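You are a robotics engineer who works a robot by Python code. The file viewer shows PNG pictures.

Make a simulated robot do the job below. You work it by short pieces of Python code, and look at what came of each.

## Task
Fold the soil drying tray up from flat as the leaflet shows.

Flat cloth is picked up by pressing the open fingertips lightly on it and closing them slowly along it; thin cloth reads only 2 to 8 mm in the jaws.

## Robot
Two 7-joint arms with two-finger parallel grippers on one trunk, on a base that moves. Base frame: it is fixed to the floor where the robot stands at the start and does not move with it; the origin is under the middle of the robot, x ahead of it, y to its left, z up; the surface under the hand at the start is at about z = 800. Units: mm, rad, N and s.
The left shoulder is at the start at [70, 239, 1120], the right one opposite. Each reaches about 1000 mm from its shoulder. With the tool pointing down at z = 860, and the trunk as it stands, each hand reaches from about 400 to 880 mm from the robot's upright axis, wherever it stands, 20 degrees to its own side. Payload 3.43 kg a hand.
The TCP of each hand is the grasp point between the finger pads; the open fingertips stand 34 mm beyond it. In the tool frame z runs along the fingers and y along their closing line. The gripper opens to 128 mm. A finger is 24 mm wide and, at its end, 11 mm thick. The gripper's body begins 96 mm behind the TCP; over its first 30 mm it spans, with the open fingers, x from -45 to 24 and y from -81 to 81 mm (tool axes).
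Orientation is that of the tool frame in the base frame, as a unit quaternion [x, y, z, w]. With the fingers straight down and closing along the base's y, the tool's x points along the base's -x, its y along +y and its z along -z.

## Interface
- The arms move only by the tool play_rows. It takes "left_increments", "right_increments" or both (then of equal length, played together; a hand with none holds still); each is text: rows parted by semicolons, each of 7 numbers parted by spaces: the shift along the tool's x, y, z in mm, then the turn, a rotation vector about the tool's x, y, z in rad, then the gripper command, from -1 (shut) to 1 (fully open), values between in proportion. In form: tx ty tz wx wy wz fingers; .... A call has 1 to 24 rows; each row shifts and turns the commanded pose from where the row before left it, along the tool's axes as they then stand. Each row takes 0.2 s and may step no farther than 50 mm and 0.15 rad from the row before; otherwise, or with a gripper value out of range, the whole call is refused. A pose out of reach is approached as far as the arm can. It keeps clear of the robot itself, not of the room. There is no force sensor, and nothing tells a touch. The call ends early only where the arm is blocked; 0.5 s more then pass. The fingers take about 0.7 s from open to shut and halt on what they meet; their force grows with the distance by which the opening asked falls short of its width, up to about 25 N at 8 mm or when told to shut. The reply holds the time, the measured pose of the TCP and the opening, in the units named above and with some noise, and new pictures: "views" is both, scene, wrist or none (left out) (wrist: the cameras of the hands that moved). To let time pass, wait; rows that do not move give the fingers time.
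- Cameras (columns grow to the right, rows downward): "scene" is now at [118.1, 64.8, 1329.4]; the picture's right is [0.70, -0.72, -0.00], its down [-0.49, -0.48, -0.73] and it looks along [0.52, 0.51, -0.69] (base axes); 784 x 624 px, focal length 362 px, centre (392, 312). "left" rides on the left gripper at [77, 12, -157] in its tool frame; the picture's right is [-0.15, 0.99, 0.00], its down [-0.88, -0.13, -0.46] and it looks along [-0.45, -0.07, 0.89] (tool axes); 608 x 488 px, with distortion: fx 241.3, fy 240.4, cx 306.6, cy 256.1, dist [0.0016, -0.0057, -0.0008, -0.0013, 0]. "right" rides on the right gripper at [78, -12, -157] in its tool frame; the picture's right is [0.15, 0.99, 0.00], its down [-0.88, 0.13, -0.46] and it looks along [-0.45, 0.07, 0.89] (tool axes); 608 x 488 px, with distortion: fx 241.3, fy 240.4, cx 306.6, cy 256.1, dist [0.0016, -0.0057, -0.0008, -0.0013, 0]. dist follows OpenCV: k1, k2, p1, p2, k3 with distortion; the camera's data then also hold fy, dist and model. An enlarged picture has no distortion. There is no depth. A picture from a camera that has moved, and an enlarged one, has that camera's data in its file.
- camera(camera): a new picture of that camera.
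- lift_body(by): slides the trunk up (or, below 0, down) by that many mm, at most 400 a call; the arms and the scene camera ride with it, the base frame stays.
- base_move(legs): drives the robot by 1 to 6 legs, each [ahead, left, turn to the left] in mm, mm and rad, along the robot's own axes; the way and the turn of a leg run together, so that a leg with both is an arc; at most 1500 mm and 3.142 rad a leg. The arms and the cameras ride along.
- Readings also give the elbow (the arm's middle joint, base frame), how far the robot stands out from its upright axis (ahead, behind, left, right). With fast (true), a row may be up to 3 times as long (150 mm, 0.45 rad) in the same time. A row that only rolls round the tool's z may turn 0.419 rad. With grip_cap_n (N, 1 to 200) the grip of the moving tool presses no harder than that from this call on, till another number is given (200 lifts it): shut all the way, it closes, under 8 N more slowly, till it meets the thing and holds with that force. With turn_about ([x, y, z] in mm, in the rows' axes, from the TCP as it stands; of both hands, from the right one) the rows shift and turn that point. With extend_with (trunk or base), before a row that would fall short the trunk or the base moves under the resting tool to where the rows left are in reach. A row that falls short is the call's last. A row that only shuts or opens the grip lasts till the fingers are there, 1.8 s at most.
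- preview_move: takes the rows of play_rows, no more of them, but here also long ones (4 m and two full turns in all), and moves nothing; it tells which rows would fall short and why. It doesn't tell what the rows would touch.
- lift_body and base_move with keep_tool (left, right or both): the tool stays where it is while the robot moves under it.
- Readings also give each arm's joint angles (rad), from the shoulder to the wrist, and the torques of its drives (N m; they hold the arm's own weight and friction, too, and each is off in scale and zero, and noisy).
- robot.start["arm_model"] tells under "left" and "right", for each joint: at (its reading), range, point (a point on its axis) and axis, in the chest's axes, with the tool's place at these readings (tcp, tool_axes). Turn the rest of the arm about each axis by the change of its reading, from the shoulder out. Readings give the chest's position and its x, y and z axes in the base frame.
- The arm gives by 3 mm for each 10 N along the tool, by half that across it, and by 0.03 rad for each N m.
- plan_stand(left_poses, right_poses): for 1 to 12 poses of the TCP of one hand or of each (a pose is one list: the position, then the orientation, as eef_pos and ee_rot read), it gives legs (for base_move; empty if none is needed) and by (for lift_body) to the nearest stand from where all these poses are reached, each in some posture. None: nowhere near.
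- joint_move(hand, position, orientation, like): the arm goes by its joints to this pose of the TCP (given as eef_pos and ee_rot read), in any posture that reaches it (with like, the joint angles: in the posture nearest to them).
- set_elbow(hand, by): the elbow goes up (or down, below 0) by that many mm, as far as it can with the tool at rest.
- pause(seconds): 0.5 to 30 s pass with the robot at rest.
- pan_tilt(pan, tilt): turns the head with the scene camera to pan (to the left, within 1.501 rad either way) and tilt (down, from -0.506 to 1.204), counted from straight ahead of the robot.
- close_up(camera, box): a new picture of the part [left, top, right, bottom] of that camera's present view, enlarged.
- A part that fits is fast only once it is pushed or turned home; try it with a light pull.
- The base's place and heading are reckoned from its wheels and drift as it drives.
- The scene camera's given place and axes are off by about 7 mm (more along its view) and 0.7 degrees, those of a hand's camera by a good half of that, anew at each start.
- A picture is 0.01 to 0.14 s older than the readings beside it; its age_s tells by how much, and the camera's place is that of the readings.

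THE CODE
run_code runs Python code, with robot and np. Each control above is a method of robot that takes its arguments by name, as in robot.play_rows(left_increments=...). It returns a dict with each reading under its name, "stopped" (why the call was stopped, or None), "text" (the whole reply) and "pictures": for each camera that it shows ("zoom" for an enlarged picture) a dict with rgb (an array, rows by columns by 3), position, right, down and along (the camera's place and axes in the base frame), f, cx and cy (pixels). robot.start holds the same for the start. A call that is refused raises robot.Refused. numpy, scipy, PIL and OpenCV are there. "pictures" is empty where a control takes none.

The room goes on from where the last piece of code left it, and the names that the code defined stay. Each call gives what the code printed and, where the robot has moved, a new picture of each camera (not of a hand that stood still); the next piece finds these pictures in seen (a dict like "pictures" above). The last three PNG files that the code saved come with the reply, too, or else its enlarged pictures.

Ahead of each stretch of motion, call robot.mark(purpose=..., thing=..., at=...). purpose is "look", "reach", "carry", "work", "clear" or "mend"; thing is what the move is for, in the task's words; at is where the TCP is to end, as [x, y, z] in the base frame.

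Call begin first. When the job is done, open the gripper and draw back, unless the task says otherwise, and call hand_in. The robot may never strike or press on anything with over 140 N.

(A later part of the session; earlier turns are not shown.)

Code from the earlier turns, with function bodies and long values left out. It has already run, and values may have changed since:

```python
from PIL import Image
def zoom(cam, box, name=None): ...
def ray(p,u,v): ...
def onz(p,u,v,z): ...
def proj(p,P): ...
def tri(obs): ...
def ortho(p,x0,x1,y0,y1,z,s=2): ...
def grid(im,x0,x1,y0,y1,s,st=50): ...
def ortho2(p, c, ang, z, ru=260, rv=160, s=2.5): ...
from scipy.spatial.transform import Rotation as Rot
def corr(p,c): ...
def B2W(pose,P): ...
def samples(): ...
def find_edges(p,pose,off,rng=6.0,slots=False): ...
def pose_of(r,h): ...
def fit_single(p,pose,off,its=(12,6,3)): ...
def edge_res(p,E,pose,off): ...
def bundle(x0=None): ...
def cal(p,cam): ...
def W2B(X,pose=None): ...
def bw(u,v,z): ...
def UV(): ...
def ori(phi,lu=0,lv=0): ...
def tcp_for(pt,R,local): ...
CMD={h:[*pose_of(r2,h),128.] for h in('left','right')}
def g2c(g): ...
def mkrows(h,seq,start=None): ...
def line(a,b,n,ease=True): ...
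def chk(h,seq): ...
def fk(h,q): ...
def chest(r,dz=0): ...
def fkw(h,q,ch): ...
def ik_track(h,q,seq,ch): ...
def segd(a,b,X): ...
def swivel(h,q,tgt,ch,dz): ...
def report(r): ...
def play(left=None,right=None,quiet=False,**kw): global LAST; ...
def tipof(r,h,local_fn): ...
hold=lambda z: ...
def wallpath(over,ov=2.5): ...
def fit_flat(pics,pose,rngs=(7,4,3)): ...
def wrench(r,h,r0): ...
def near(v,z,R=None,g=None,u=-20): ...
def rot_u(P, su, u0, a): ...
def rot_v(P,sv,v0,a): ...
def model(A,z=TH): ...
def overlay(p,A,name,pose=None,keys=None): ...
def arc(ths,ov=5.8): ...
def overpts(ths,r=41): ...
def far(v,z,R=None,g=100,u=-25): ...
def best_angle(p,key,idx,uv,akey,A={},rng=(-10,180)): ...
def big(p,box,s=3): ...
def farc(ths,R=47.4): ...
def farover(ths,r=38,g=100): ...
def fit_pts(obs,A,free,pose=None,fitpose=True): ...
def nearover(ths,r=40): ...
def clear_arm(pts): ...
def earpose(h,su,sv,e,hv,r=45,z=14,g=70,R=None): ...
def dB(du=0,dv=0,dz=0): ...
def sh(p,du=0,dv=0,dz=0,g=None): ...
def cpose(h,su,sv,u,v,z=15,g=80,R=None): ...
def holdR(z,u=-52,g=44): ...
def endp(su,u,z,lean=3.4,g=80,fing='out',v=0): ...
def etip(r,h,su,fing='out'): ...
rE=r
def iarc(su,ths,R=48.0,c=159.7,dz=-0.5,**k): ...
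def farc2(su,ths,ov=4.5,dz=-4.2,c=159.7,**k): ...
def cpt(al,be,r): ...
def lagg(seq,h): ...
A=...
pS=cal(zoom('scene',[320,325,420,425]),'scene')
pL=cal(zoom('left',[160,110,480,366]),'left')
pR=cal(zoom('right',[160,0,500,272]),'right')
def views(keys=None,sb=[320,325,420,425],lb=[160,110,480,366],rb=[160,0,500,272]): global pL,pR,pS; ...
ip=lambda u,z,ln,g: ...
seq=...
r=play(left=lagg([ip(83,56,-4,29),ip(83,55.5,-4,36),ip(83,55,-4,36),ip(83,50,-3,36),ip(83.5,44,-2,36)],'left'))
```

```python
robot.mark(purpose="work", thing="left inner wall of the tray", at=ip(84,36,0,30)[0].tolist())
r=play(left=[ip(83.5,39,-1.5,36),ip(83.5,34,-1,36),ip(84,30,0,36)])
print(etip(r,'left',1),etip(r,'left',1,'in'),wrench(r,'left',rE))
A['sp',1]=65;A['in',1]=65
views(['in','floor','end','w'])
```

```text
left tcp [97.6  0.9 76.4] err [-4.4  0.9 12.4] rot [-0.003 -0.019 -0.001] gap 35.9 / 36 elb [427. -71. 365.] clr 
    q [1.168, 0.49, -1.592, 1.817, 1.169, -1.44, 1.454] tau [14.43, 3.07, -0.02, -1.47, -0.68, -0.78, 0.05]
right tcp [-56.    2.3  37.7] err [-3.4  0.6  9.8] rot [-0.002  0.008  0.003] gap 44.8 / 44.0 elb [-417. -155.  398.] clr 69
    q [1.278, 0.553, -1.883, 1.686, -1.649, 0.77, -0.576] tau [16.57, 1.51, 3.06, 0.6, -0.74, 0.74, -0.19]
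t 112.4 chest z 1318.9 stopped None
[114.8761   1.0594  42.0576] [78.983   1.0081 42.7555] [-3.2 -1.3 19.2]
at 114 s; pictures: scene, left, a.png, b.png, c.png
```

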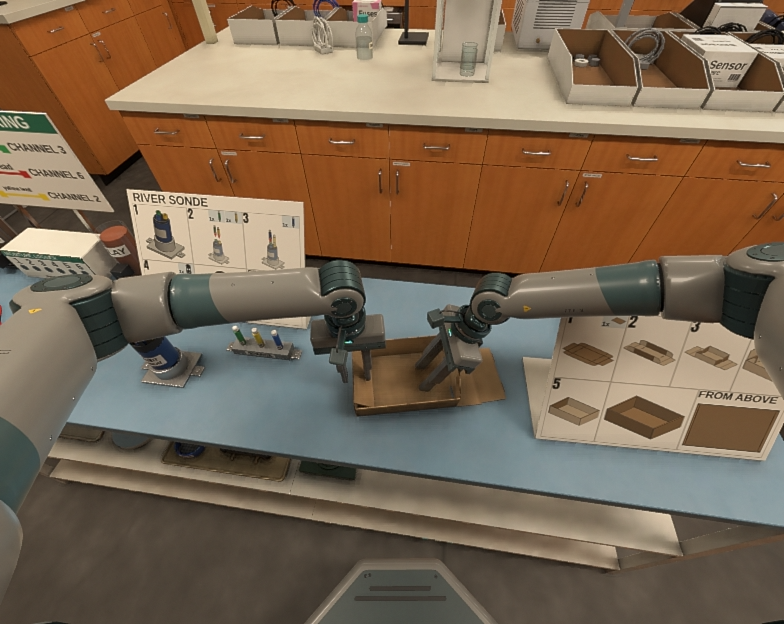

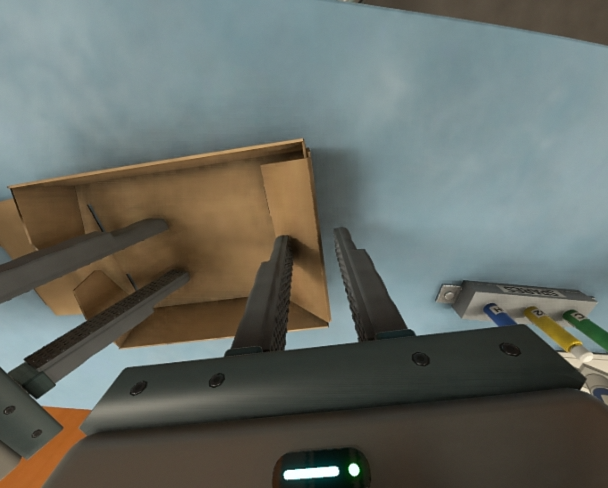

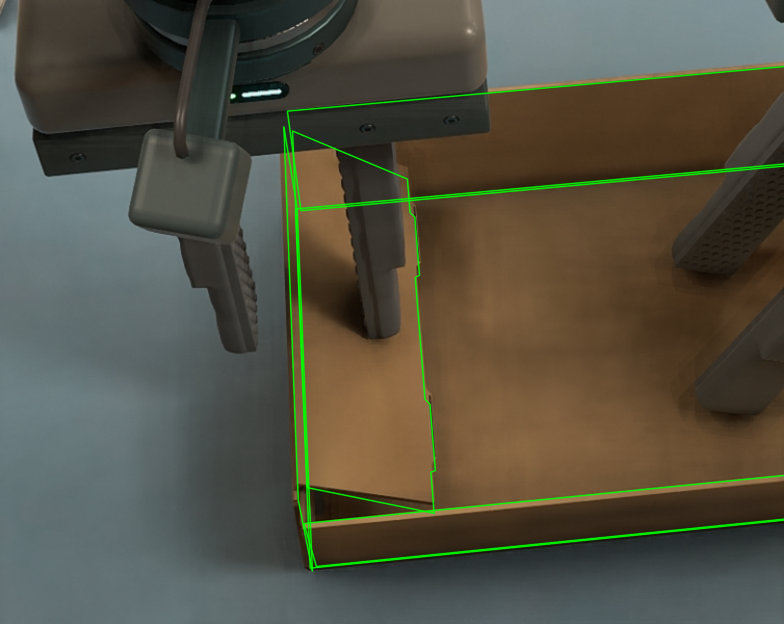

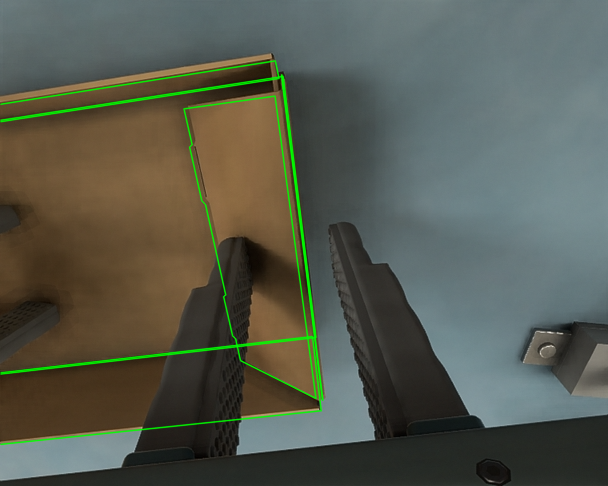

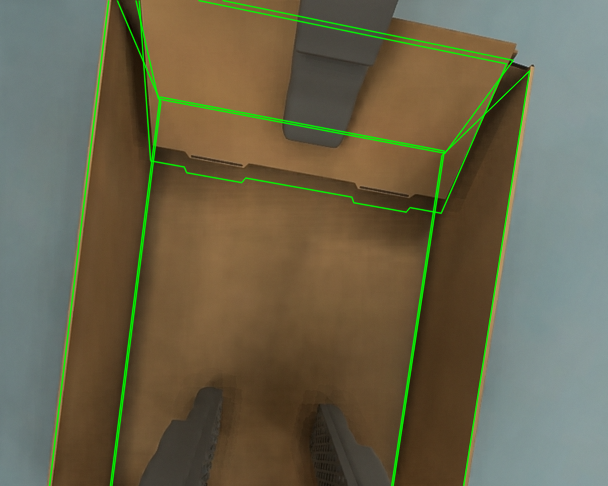

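```python
r=robot.pause(seconds=1.0);LAST=r;report(r);print(etip(r,'left',1,'in'),wrench(r,'left',rE))
qa=cal(zoom('scene',[340,380,405,432],'a.png'),'scene');qb=cal(zoom('left',[250,120,350,200],'b.png'),'left');qc=cal(zoom('right',[380,0,480,80],'c.png'),'right')
```

```text
left tcp [99.8 -0.5 68.3] err [-2.2 -0.5  4.3] rot [-0.003 -0.005  0.003] gap 36.5 / 36 elb [429. -69. 360.] clr 
    q [1.159, 0.485, -1.602, 1.81, 1.157, -1.44, 1.459] tau [22.53, 1.6, 6.1, 1.51, -0.19, -0.91, 0.05]
right tcp [-55.9   2.4  37.7] err [-3.3  0.6  9.8] rot [-0.002  0.008  0.003] gap 44.8 / 44.0 elb [-417. -155.  398.] clr 68
    q [1.279, 0.555, -1.885, 1.691, -1.655, 0.77, -0.571] tau [15.44, 1.02, 3.95, -0.5, -0.84, 0.43, -0.16]
t 115.0 chest z 1319.1 stopped None
[81.3576 -0.3225 34.3899] [-3.7  1.  -0.6]
at 115 s; pictures: scene, a.png, b.png, c.png
```

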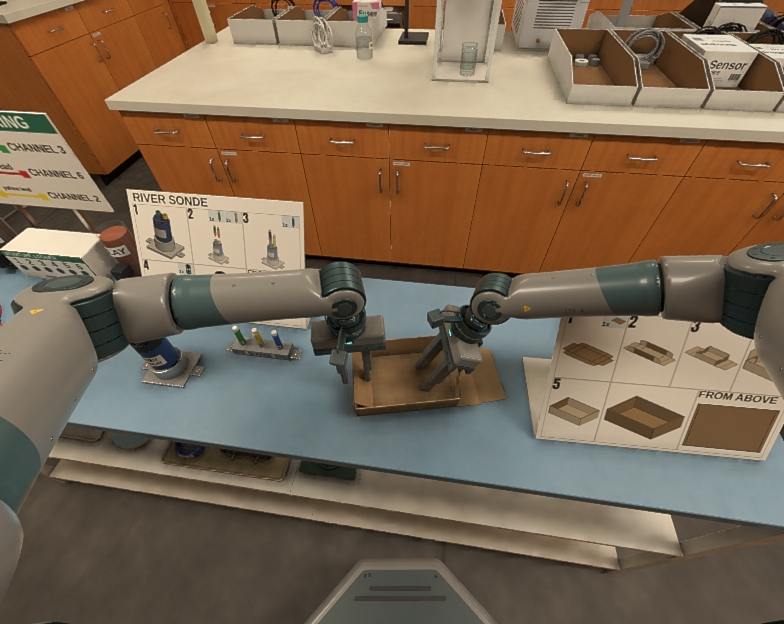

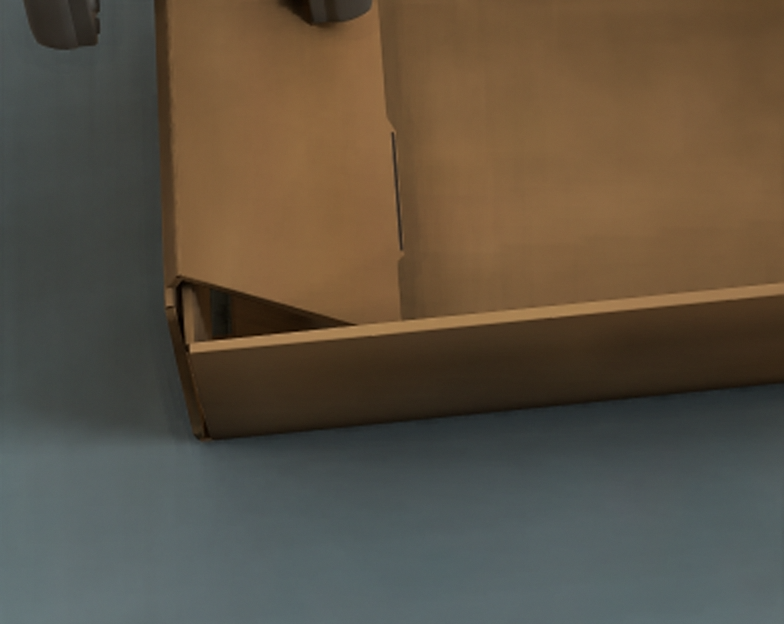

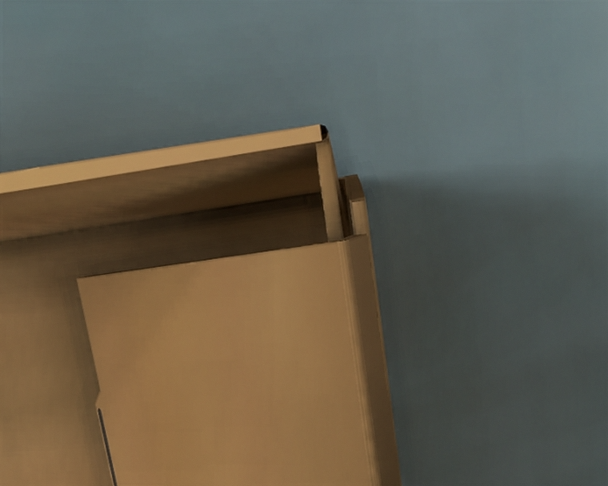

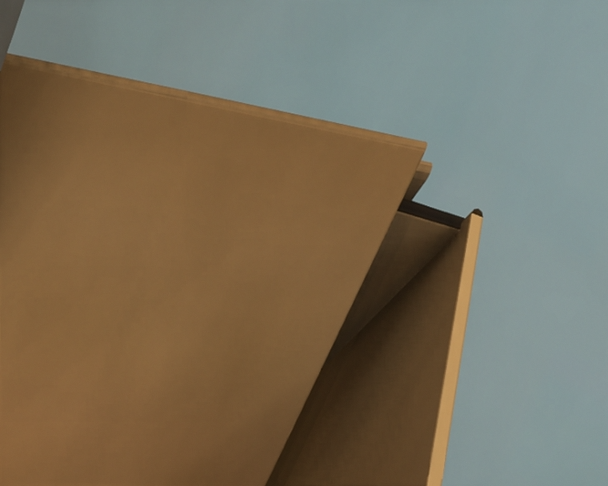

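```python
def mid(su,uin,uout,z,ln=0): return endp(su,uin,z,lean=ln,g=uout-uin,fing='in')
robot.mark(purpose="work", thing="left inner wall of the tray", at=mid(1,96,108,22)[0].tolist())
seq=[mid(1,83.5,114.5,29),mid(1,85,110.5,27),mid(1,88,109,25),mid(1,91.5,108.5,23),mid(1,95,108.3,22)]
r=play(left=lagg(seq,'left'))
print(etip(r,'left',1),etip(r,'left',1,'in'),wrench(r,'left',rE))
A['sp',1]=84;A['in',1]=84;A['w',-1]=83;A['w',1]=83
views(['in','floor','end','w','slot'],rb=[230,0,450,176])
```

```text
left tcp [101.4  -0.3  59.9] err [-0.3 -0.3  3.9] rot [-0.003 -0.005  0.001] gap 13.1 / 13.3 elb [431. -70. 356.] clr 
    q [1.147, 0.483, -1.604, 1.798, 1.147, -1.429, 1.45] tau [22.32, 1.29, 5.7, 1.83, -0.21, -0.89, 0.11]
right tcp [-55.9   2.4  37.7] err [-3.2  0.7  9.8] rot [-0.002  0.008  0.003] gap 44.8 / 44.0 elb [-417. -155.  398.] clr 68
    q [1.279, 0.555, -1.885, 1.691, -1.653, 0.771, -0.571] tau [16.35, 2.25, 3.24, 1.15, -0.99, 0.53, -0.11]
t 117.2 chest z 1319.1 stopped None
[107.7571  -0.1606  25.8685] [94.6573 -0.147  25.9326] [-3.5  1.1 -0.1]
at 118 s; pictures: scene, left, a.png, b.png, c.png
```

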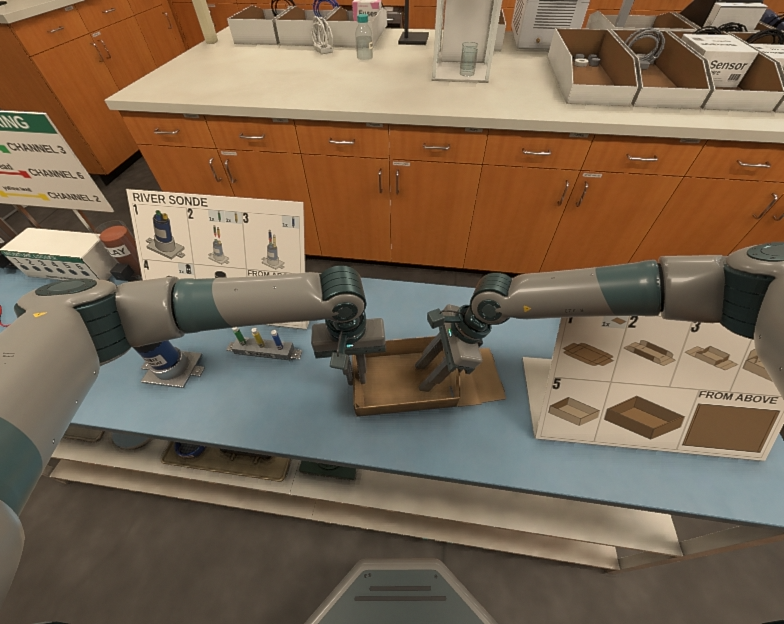

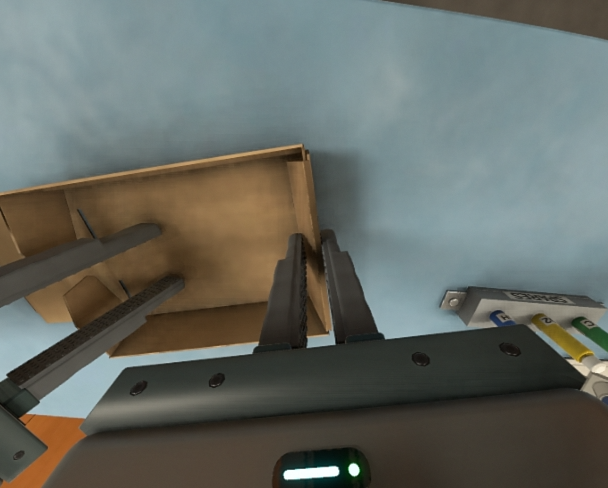

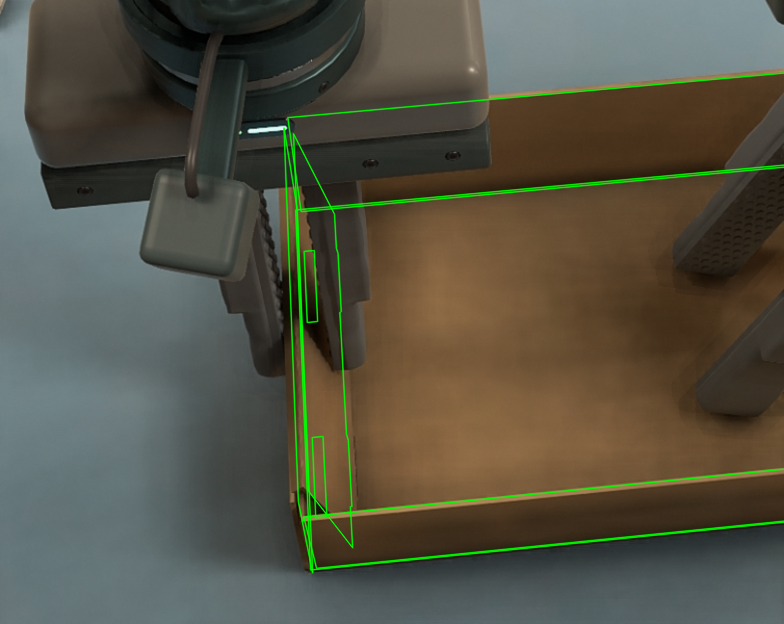

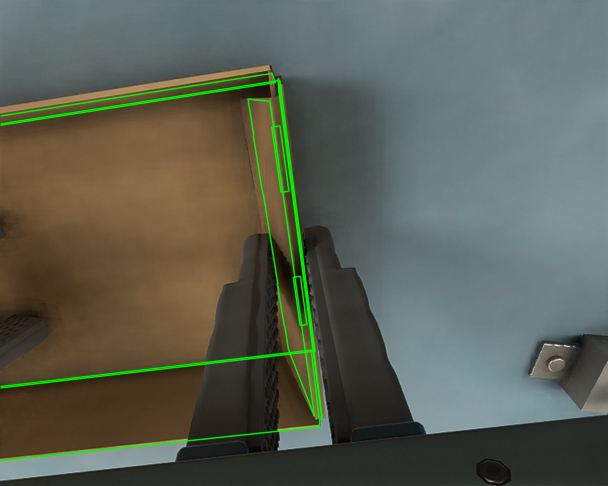

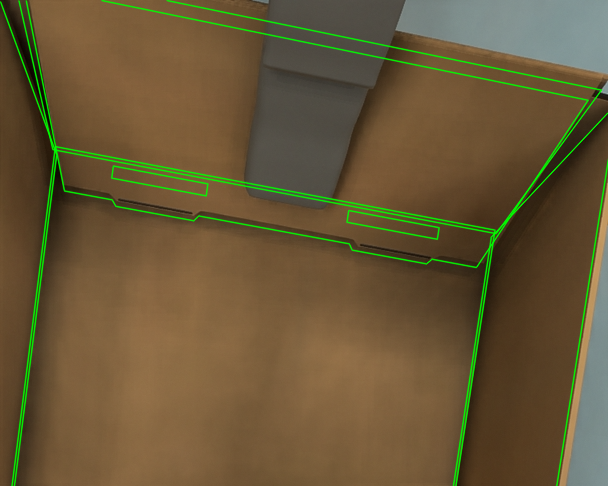

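```python
robot.mark(purpose="work", thing="left inner wall and its tabs", at=mid(1,103.4,103.4,14)[0].tolist())
seq=[mid(1,96.5,109.8,17.5),mid(1,98.5,107.8,14.5),mid(1,103.4,103.4,14),mid(1,103.4,103.4,14),mid(1,103.4,103.4,11),mid(1,103.4,103.4,9)]
r=play(left=seq)
print(etip(r,'left',1),etip(r,'left',1,'in'),wrench(r,'left',rE))
A['sp',1]=90;A['in',1]=90
views(['floor','slot'],rb=[250,30,430,174])
```

```text
left tcp [104.2  -0.4  51. ] err [ 0.8 -0.4  8. ] rot [-0.005  0.003  0.001] gap 4.9 / 0.0 elb [431. -71. 352.] clr 
    q [1.134, 0.482, -1.611, 1.784, 1.133, -1.424, 1.442] tau [17.88, -0.27, 4.04, 0.7, -0.11, 0.62, -0.01]
right tcp [-55.9   2.4  37.7] err [-3.2  0.7  9.8] rot [-0.001  0.01   0.006] gap 44.8 / 44.0 elb [-417. -155.  398.] clr 68
    q [1.279, 0.555, -1.885, 1.688, -1.653, 0.77, -0.574] tau [15.73, -0.21, 3.95, 1.01, -0.48, 0.52, -0.34]
t 119.7 chest z 1318.9 stopped None
[106.7482  -0.1987  17.0075] [101.8482  -0.1936  16.9936] [ 2.2  0.2 10.9]
at 120 s; pictures: scene, left, a.png, b.png, c.png
```

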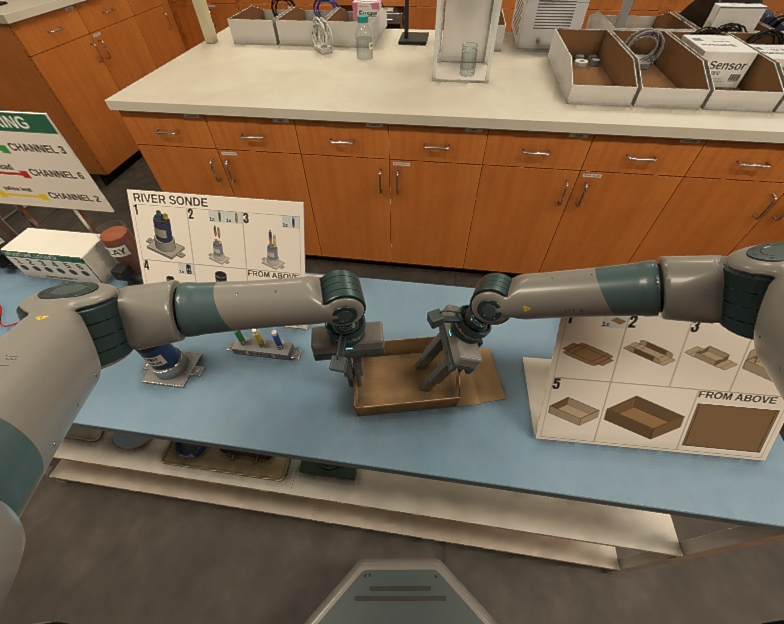

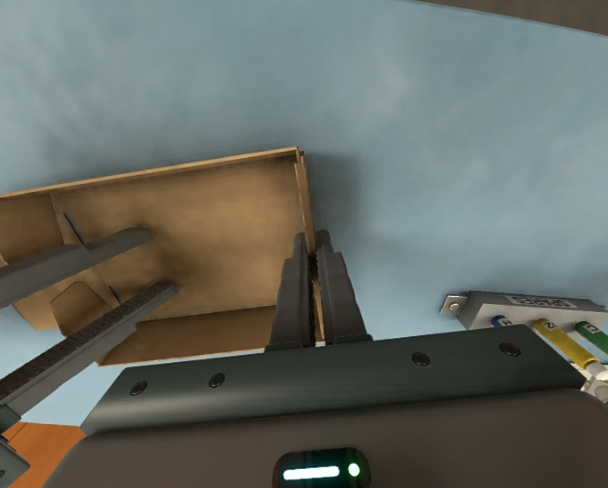

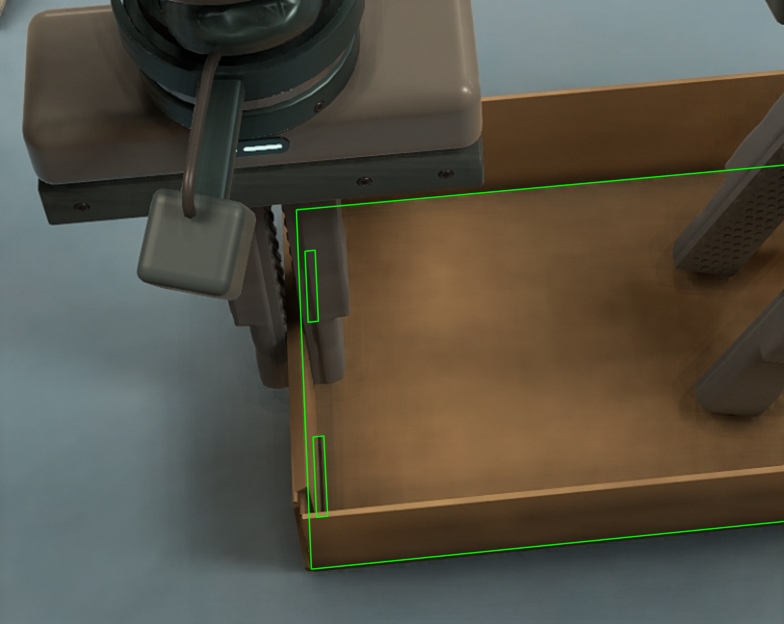

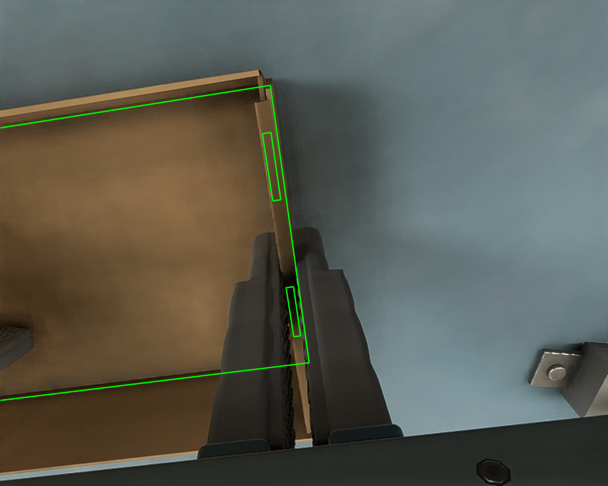

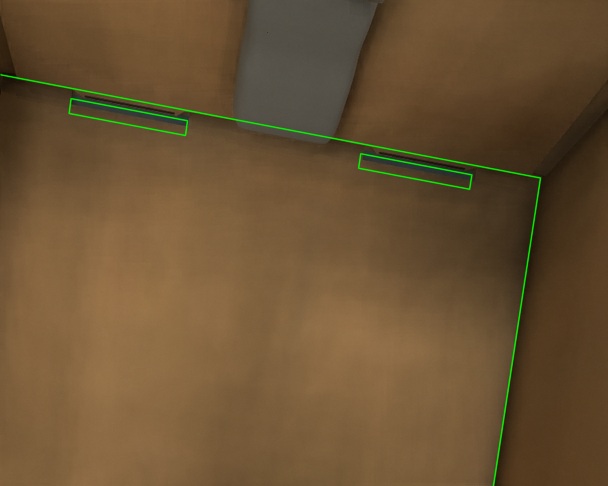

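```python
t1=zoom('right',[262,35,402,100])
r=play(left=[mid(1,103.8,103.8,13),mid(1,96,110,14)+[],mid(1,94,112,14)])
print(etip(r,'left',1),etip(r,'left',1,'in'),wrench(r,'left',rE))
t2=zoom('right',[262,35,402,100])
Image.fromarray(np.vstack([t1['rgb'][120:370],t2['rgb'][120:370]])).resize((1216,1000),Image.BICUBIC).save('a.png')
qb=zoom('left',[250,130,350,210],'b.png');qa=zoom('scene',[335,365,400,420],'c.png')
```

```text
left tcp [101.5   1.1  49.2] err [-1.5  1.1  1.2] rot [-0.003  0.003  0.001] gap 17.9 / 18 elb [426. -73. 350.] clr 
    q [1.133, 0.478, -1.611, 1.78, 1.131, -1.424, 1.442] tau [25.1, 0.43, 7.77, 2.73, -0.23, -0.13, 0.05]
right tcp [-55.8   2.5  37.7] err [-3.1  0.7  9.8] rot [-0.001  0.01   0.003] gap 44.8 / 44.0 elb [-417. -156.  400.] clr 68
    q [1.279, 0.557, -1.885, 1.691, -1.655, 0.771, -0.571] tau [16.09, 1.94, 3.83, 0.62, -0.79, 0.48, -0.22]
t 120.6 chest z 1319.1 stopped None
[110.5866   1.1927  15.2303] [92.6867  1.2115 15.1703] [-0.8  0.4 -4.7]
at 121 s; pictures: scene, left, a.png, b.png, c.png
```

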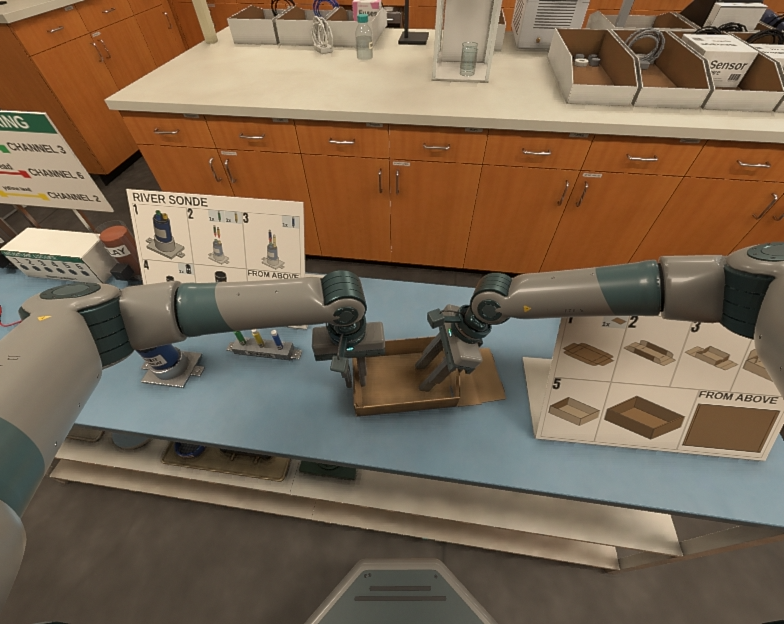

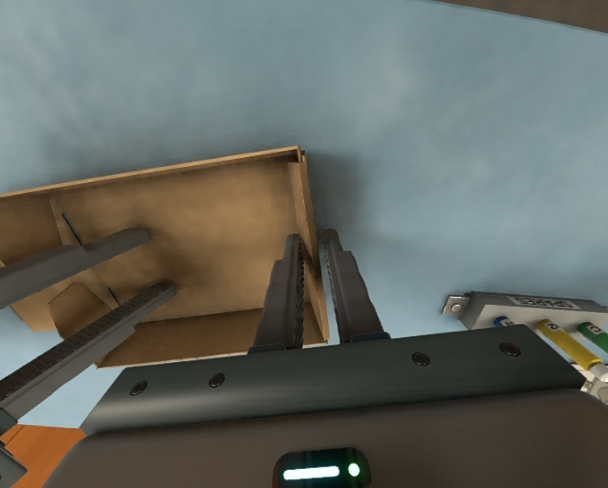

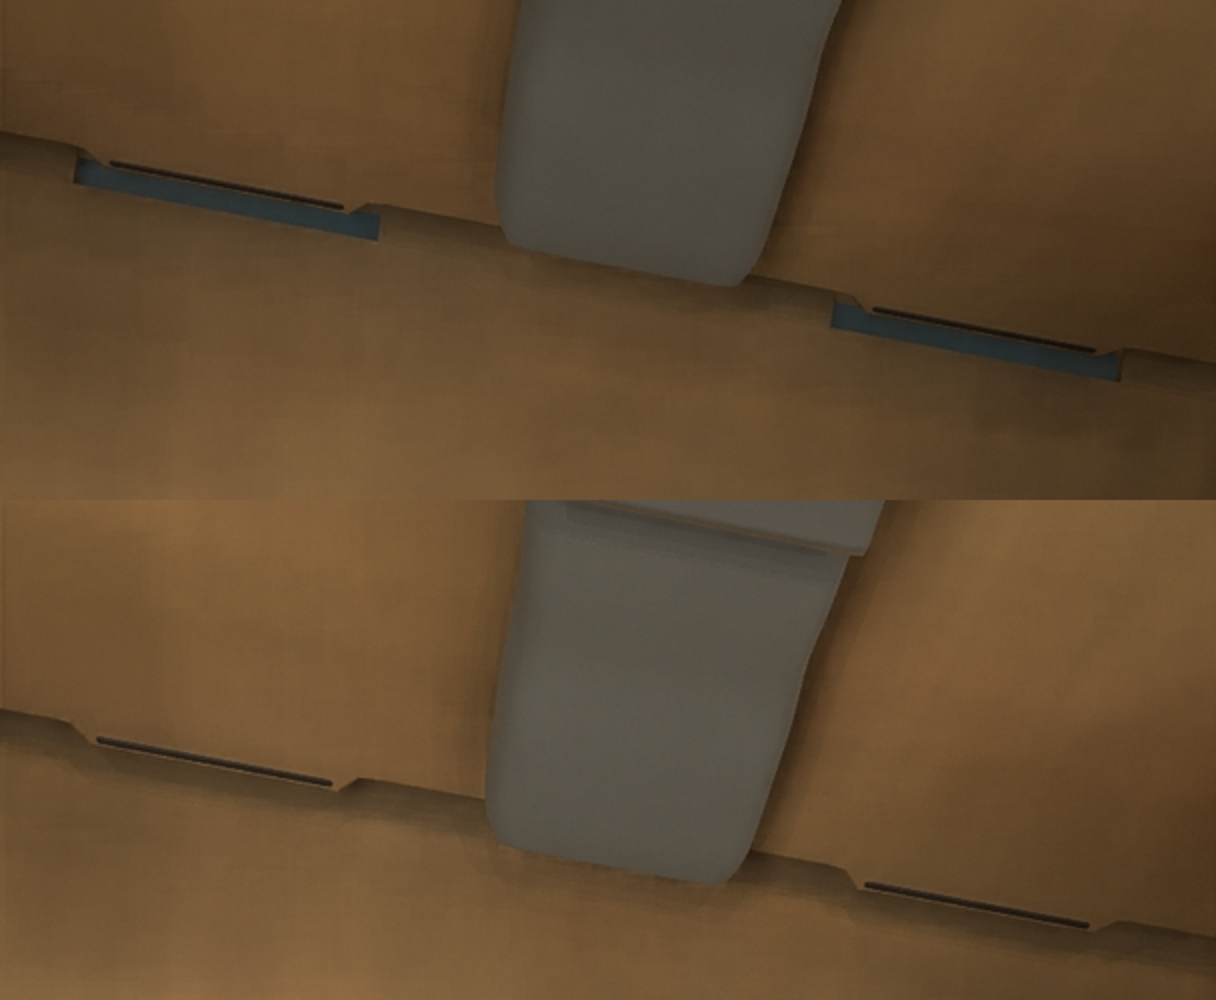

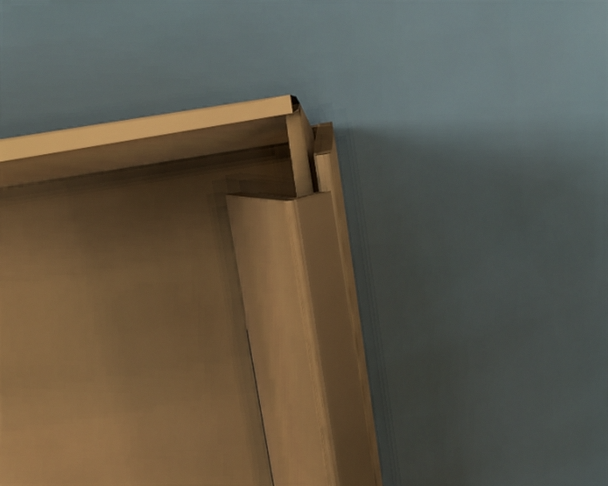

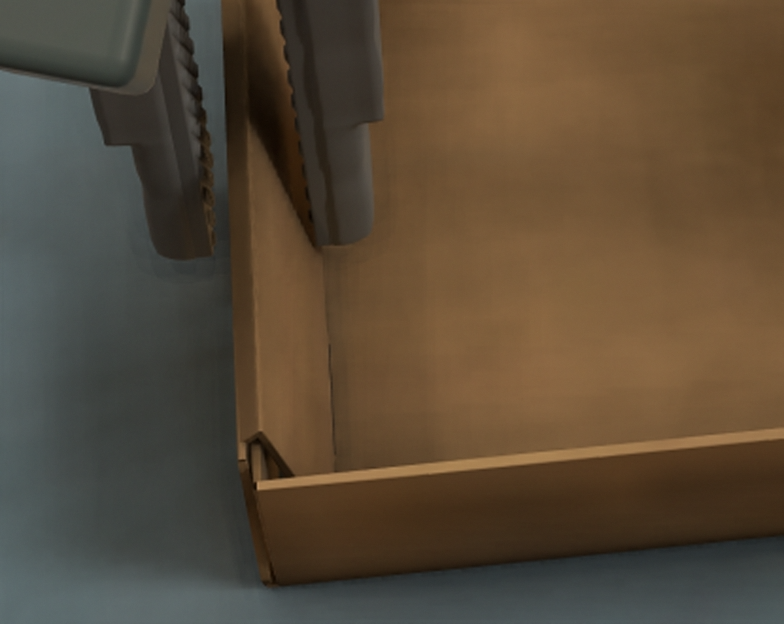

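```python
def wori(phi,tau,su=1,lu=0): return ori(phi) if (tau==0 and lu==0) else ori(0,lu=lu)*ori(0).inv()*ori(phi)*Rot.from_euler('x',-su*tau,degrees=True)
def wpose(su,u,v,z,phi,tau,g,lu=0):
    "inner finger's outermost pad corner at (|u|,v,z); the outer finger raised by the tilt tau"
    R=wori(phi,tau,su,lu);sx=1 if su*phi<0 else -1
    return [tcp_for((su*u,v,z),R,[sx*12,-su*g/2,34]),R,g]
def corners(p,sy): return W2B(p[0]+p[1].apply([[x,sy*(p[2]/2+t),34] for x in(12,-12) for t in(0,11)]))
sched=[(93,-12,16,-4,2,24),(93.5,-13,17.5,-11,6,33),(94,-14,19,-19,11,43),(94,-15,20.5,-27,16,52),(94,-16,22,-35,21,61),(94,-17,23,-43,26,68),(94.5,-18,24,-51,30,72),(95,-19,24,-59,32.5,72),(96,-20,24,-67,33,72),(97.5,-21,23.5,-74,33,72),(99.5,-22,23,-79,33,72),(101,-22,22,-80,33,72)]
seq=[wpose(1,*s,lu=-2*i/11) for i,s in enumerate(sched)]
print(chk('left',seq));print(corners(CMD['left'],-1).round(1))
for p in seq: c=corners(p,1);print('outer u',c[:,0].min().round(1),c[:,0].max().round(1),'zmin',c[:,2].min().round(1),'v',c[:,1].mean().round(),'| inner umax',corners(p,-1)[:,0].max().round(1),'wrist',W2B(p[0]+p[1].apply([0,0,-236]))[0].round())
print(robot.preview_move(left_increments=mkrows('left',seq))['text'])
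o=ik_track('left',LAST['left_joint angles'],seq,chest(LAST));print(o[-1][0].round(2),W2B(o[-1][1][3]).round())
```

```text
[5.103 0.166]
[[ 94. -12.  14.]
 [ 83. -12.  14.]
 [ 94.  12.  14.]
 [ 83.  12.  14.]]
outer u 115.3 127.9 zmin 16.8 v 2.0 | inner umax 93.0 wrist [ 95.   0. 286.]
outer u 121.1 136.4 zmin 21.0 v 6.0 | inner umax 93.5 wrist [ 79.  -3. 288.]
outer u 126.0 144.1 zmin 27.4 v 13.0 | inner umax 94.0 wrist [ 60. -13. 288.]
outer u 127.5 147.8 zmin 35.2 v 21.0 | inner umax 94.0 wrist [ 42. -27. 287.]
outer u 126.6 148.7 zmin 44.3 v 29.0 | inner umax 94.0 wrist [ 28. -45. 284.]
outer u 121.9 145.4 zmin 53.3 v 37.0 | inner umax 94.0 wrist [ 18. -68. 279.]
outer u 114.4 138.9 zmin 60.4 v 42.0 | inner umax 94.5 wrist [ 15. -91. 274.]
outer u 104.8 130.1 zmin 62.9 v 43.0 | inner umax 95.0 wrist [  20. -111.  269.]
outer u 96.5 122.0 zmin 63.2 v 45.0 | inner umax 96.0 wrist [  33. -123.  269.]
outer u 90.0 115.4 zmin 62.5 v 45.0 | inner umax 97.5 wrist [  47. -130.  268.]
outer u 86.2 111.3 zmin 61.8 v 44.0 | inner umax 99.5 wrist [  58. -134.  268.]
outer u 86.5 111.5 zmin 60.7 v 44.0 | inner umax 101.0 wrist [  60. -135.  267.]
every row is in reach
[ 1.38  0.28 -2.14  2.04  0.65 -1.52  0.73] [[341. -32. 425.]]
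at 121 s; pictures: scene
```

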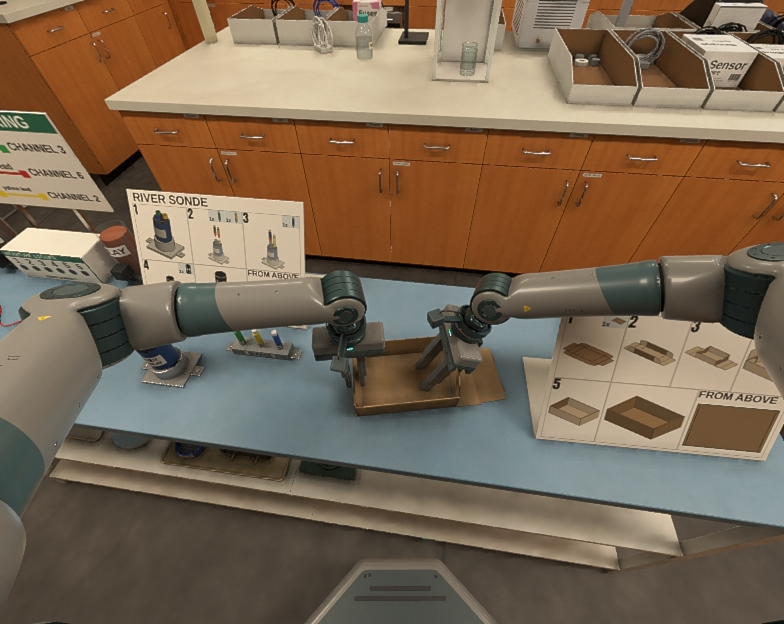

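```python
def resample(sched,n,first):
    S=np.vstack([first,sched]);t=np.linspace(0,len(S)-1,n+1)[1:]
    return np.stack([np.interp(t,np.arange(len(S)),S[:,k]) for k in range(S.shape[1])],1)
sc=resample(np.array(sched,float),14,[94,-12,14,0,0,18])
seq=[wpose(1,*s,lu=-2*(i+1)/14) for i,s in enumerate(sc)];print(chk('left',seq))
robot.mark(purpose="work", thing="left inner wall and its tabs", at=seq[-1][0].tolist())
r=play(left=seq);rF=r
def meas(r,h): P,R=pose_of(r,h);return [P,R,r[h+'_finger_gap']]
print(corners(meas(r,'left'),-1).round(1),corners(meas(r,'left'),1).round(1))
t1=zoom('right',[250,20,430,164],'a.png');qa=zoom('scene',[320,335,410,420],'b.png');qb=zoom('left',[160,130,480,386],'c.png')
```

```text
[4.394 0.142]
left tcp [88.  -7.9 71.3] err [-1.5  0.5  1.5] rot [-0.003 -0.003 -0.001] gap 71.2 / 72.0 elb [339. -29. 425.] clr 
    q [1.382, 0.267, -2.14, 2.042, 0.644, -1.532, 0.742] tau [24.18, 0.73, 5.43, 1.76, -0.11, -0.93, -0.08]
right tcp [-55.8   2.6  37.7] err [-3.2  0.8  9.8] rot [-0.003  0.011  0.004] gap 44.8 / 44.0 elb [-415. -153.  400.] clr 68
    q [1.274, 0.553, -1.885, 1.684, -1.655, 0.766, -0.576] tau [16.24, 1.9, 3.77, 0.51, -0.88, 0.63, -0.23]
t 123.8 chest z 1322.0 stopped None
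[[ 99.4 -21.   23.7]
 [ 98.  -30.1  17.6]
 [ 75.8 -16.8  23. ]
 [ 74.4 -25.9  16.9]] [[108.5  37.7  63. ]
 [109.9  46.8  69. ]
 [ 84.8  41.9  62.2]
 [ 86.2  50.9  68.3]]
at 124 s; pictures: scene, left, a.png, b.png, c.png
```

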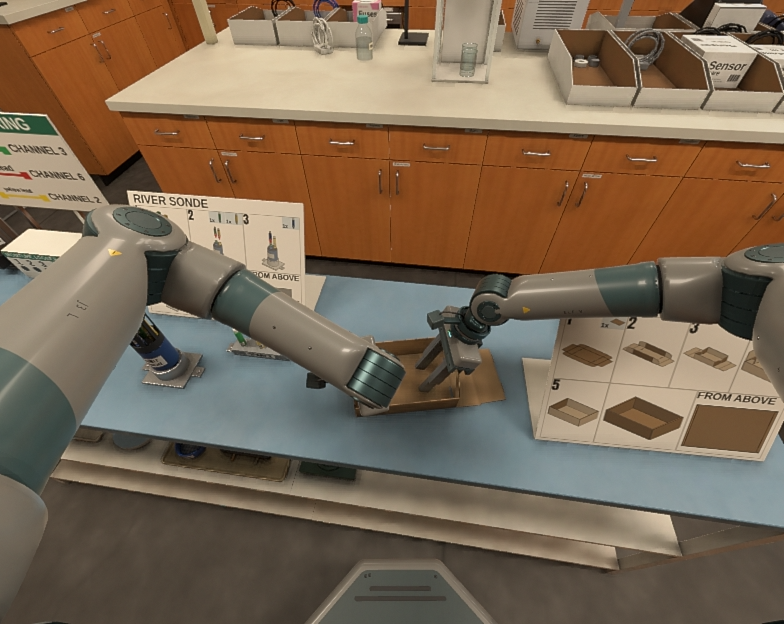

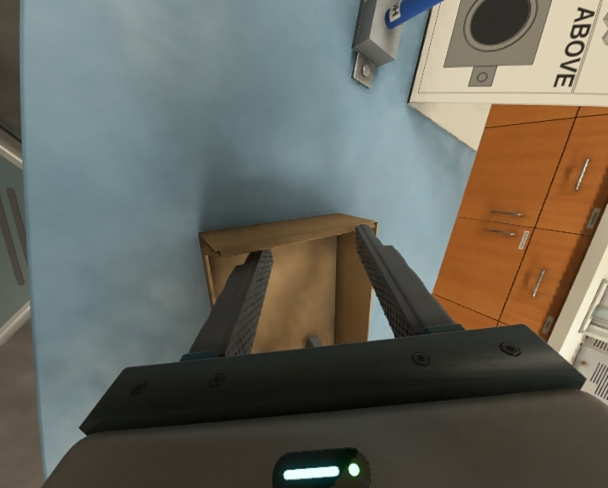

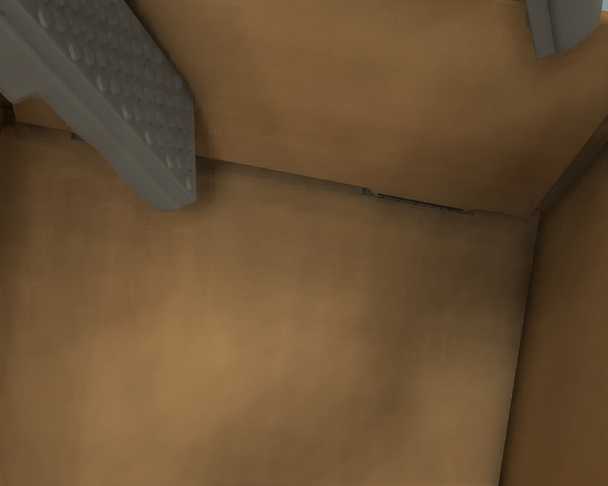

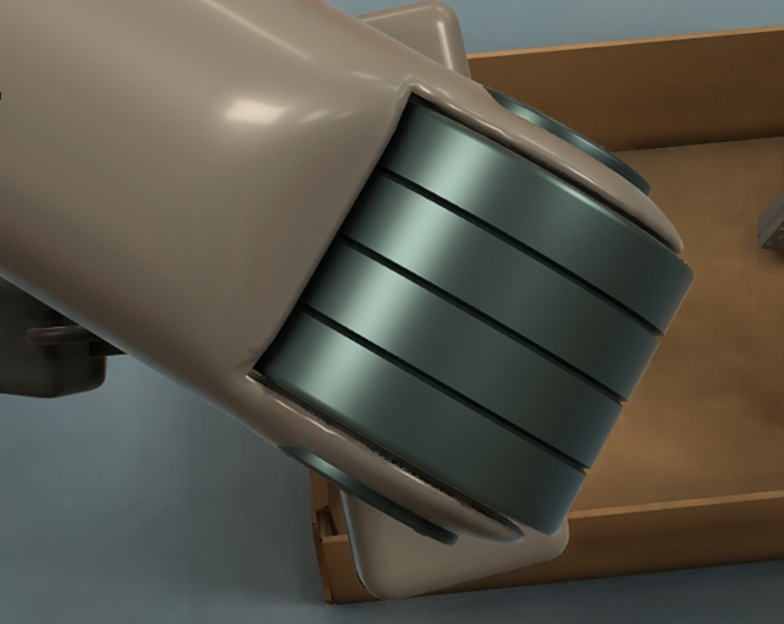

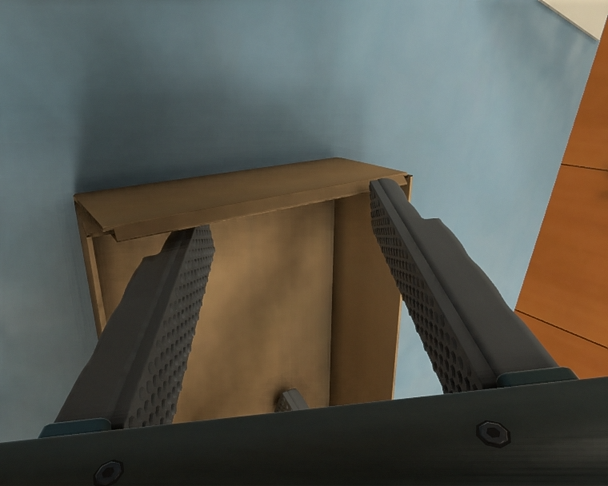

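```python
c=CMD['left']
robot.mark(purpose="work", thing="left inner wall and its tabs", at=sh(c,2.5,0,-9)[0].tolist())
r=play(left=[sh(c,2,0,-2),sh(c,3,0,-6),sh(c,3,0,-11),sh(c,3,0,-16),sh(c,3,0,-18)])
print(corners(meas(r,'left'),-1)[0].round(1),corners(meas(r,'left'),1)[[0,2]].round(1),wrench(r,'left',rF))
t1=zoom('right',[262,35,402,100]);Image.fromarray(t1['rgb'][120:370]).resize((1216,500),Image.BICUBIC).save('a.png');qb=zoom('left',[185,205,285,285],'c.png');qa=zoom('scene',[335,385,400,430],'b.png')
```

```text
left tcp [89.4 -9.1 60.7] err [-3.2 -0.6  8.9] rot [-0.031  0.005 -0.003] gap 72.3 / 72.0 elb [338. -31. 416.] clr 
    q [1.356, 0.258, -2.155, 2.021, 0.602, -1.543, 0.75] tau [17.15, 2.04, 1.22, -0.74, 1.08, 0.57, 0.09]
right tcp [-55.9   2.4  37.7] err [-3.2  0.7  9.8] rot [-0.002  0.013  0.006] gap 44.8 / 44.0 elb [-413. -155.  402.] clr 68
    q [1.272, 0.552, -1.885, 1.679, -1.651, 0.764, -0.581] tau [15.35, 1.98, 2.56, 0.44, -0.47, 1.03, -0.26]
t 125.1 chest z 1322.2 stopped None
[101.1 -21.2  12.5] [[109.9  37.2  54.1]
 [ 86.2  41.4  53.3]] [ 0.1 -3.5 18.7]
at 125 s; pictures: scene, left, a.png, c.png, b.png
```

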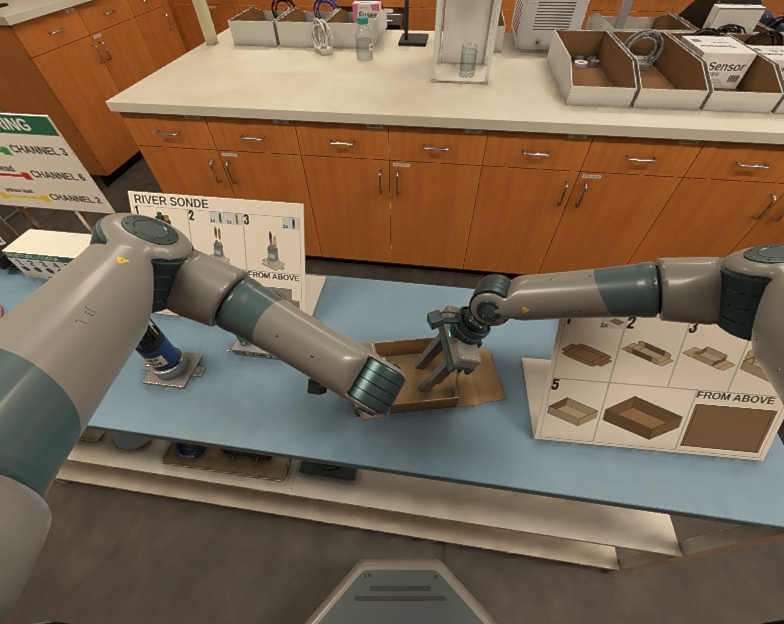

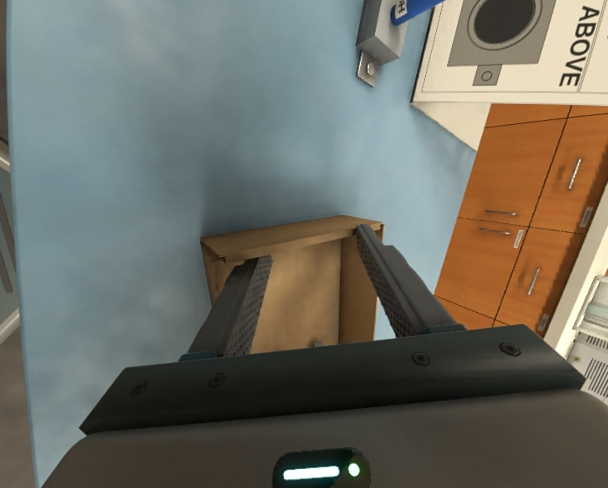

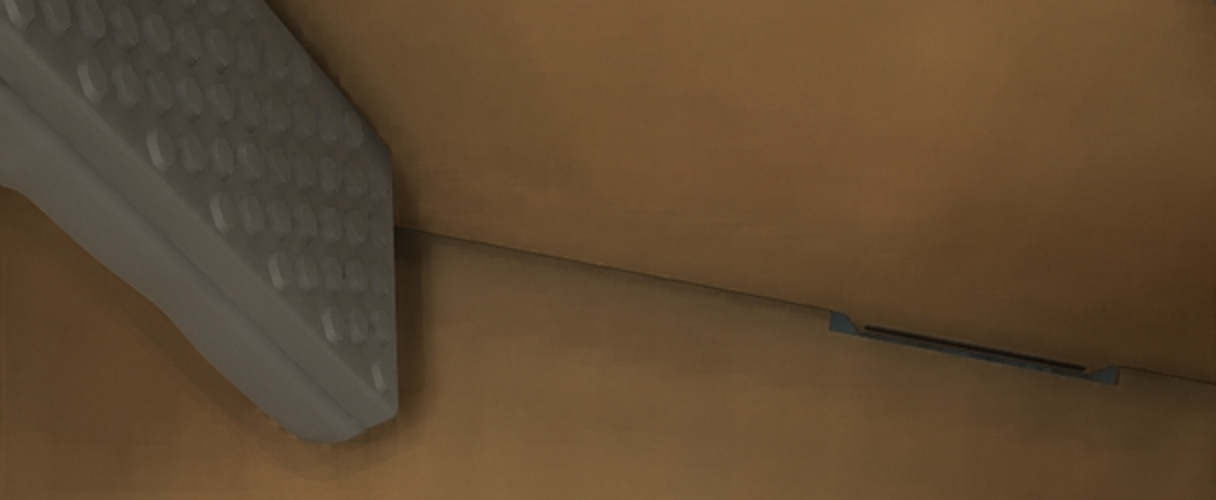

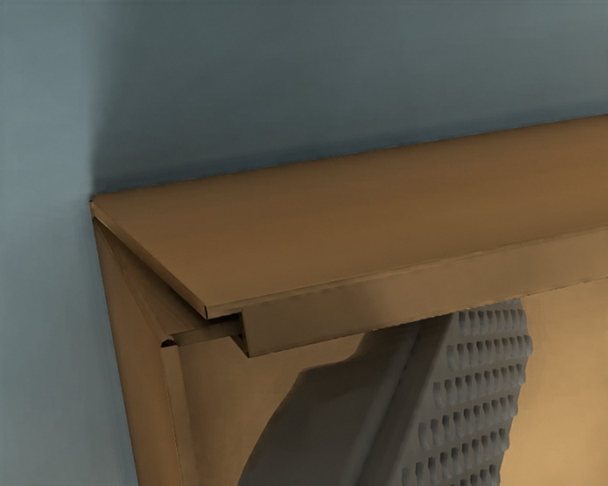

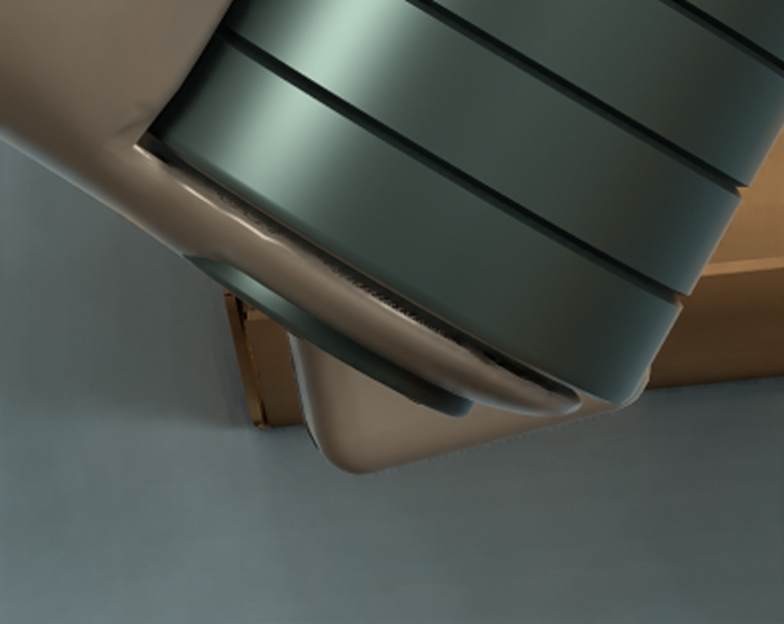

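```python
r=play(left=[sh(c,4,0,-21),sh(c,4,0,-22)],quiet=True)
print(corners(meas(r,'left'),-1)[0].round(1),corners(meas(r,'left'),1)[[0,2]].round(1),wrench(r,'left',rF))
t1=zoom('right',[262,35,402,100])
robot.mark(purpose="clear", thing="left inner wall", at=sh(c,-8,0,0)[0].tolist())
r=play(left=[sh(c,1,0,-14),sh(c,-2,0,-7),sh(c,-6,0,-2),sh(c,-9,0,0)])
print(corners(meas(r,'left'),-1)[0].round(1),corners(meas(r,'left'),1)[[0,2]].round(1),wrench(r,'left',rF))
t2=zoom('right',[262,35,402,100])
Image.fromarray(np.vstack([t1['rgb'][120:370],t2['rgb'][120:370]])).resize((1216,1000),Image.BICUBIC).save('a.png');qb=zoom('left',[180,185,400,361],'c.png')
```

```text
[101.5 -21.2  11.2] [[110.4  37.3  53.7]
 [ 86.7  41.4  53. ]] [-1.4 -5.1 28.3]
left tcp [79.9 -7.6 70.9] err [-0.7  0.8  1.1] rot [-0.004  0.001  0.004] gap 71.2 / 72.0 elb [331. -27. 428.] clr 
    q [1.386, 0.246, -2.133, 2.026, 0.663, -1.538, 0.74] tau [24.44, -1.56, 6.86, 1.79, -0.54, -0.46, 0.02]
right tcp [-55.8   2.6  37.7] err [-3.2  0.8  9.8] rot [-0.003  0.011  0.004] gap 44.7 / 44.0 elb [-416. -154.  399.] clr 67
    q [1.278, 0.555, -1.885, 1.689, -1.655, 0.77, -0.572] tau [16.4, 0.94, 3.75, -0.01, -0.88, 0.49, -0.38]
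t 126.9 chest z 1319.1 stopped None
[ 91.4 -20.7  23.3] [[100.6  37.9  62.7]
 [ 77.   42.2  61.9]] [ 3.1  0.3 -0.9]
at 127 s; pictures: scene, left, a.png, c.png
```

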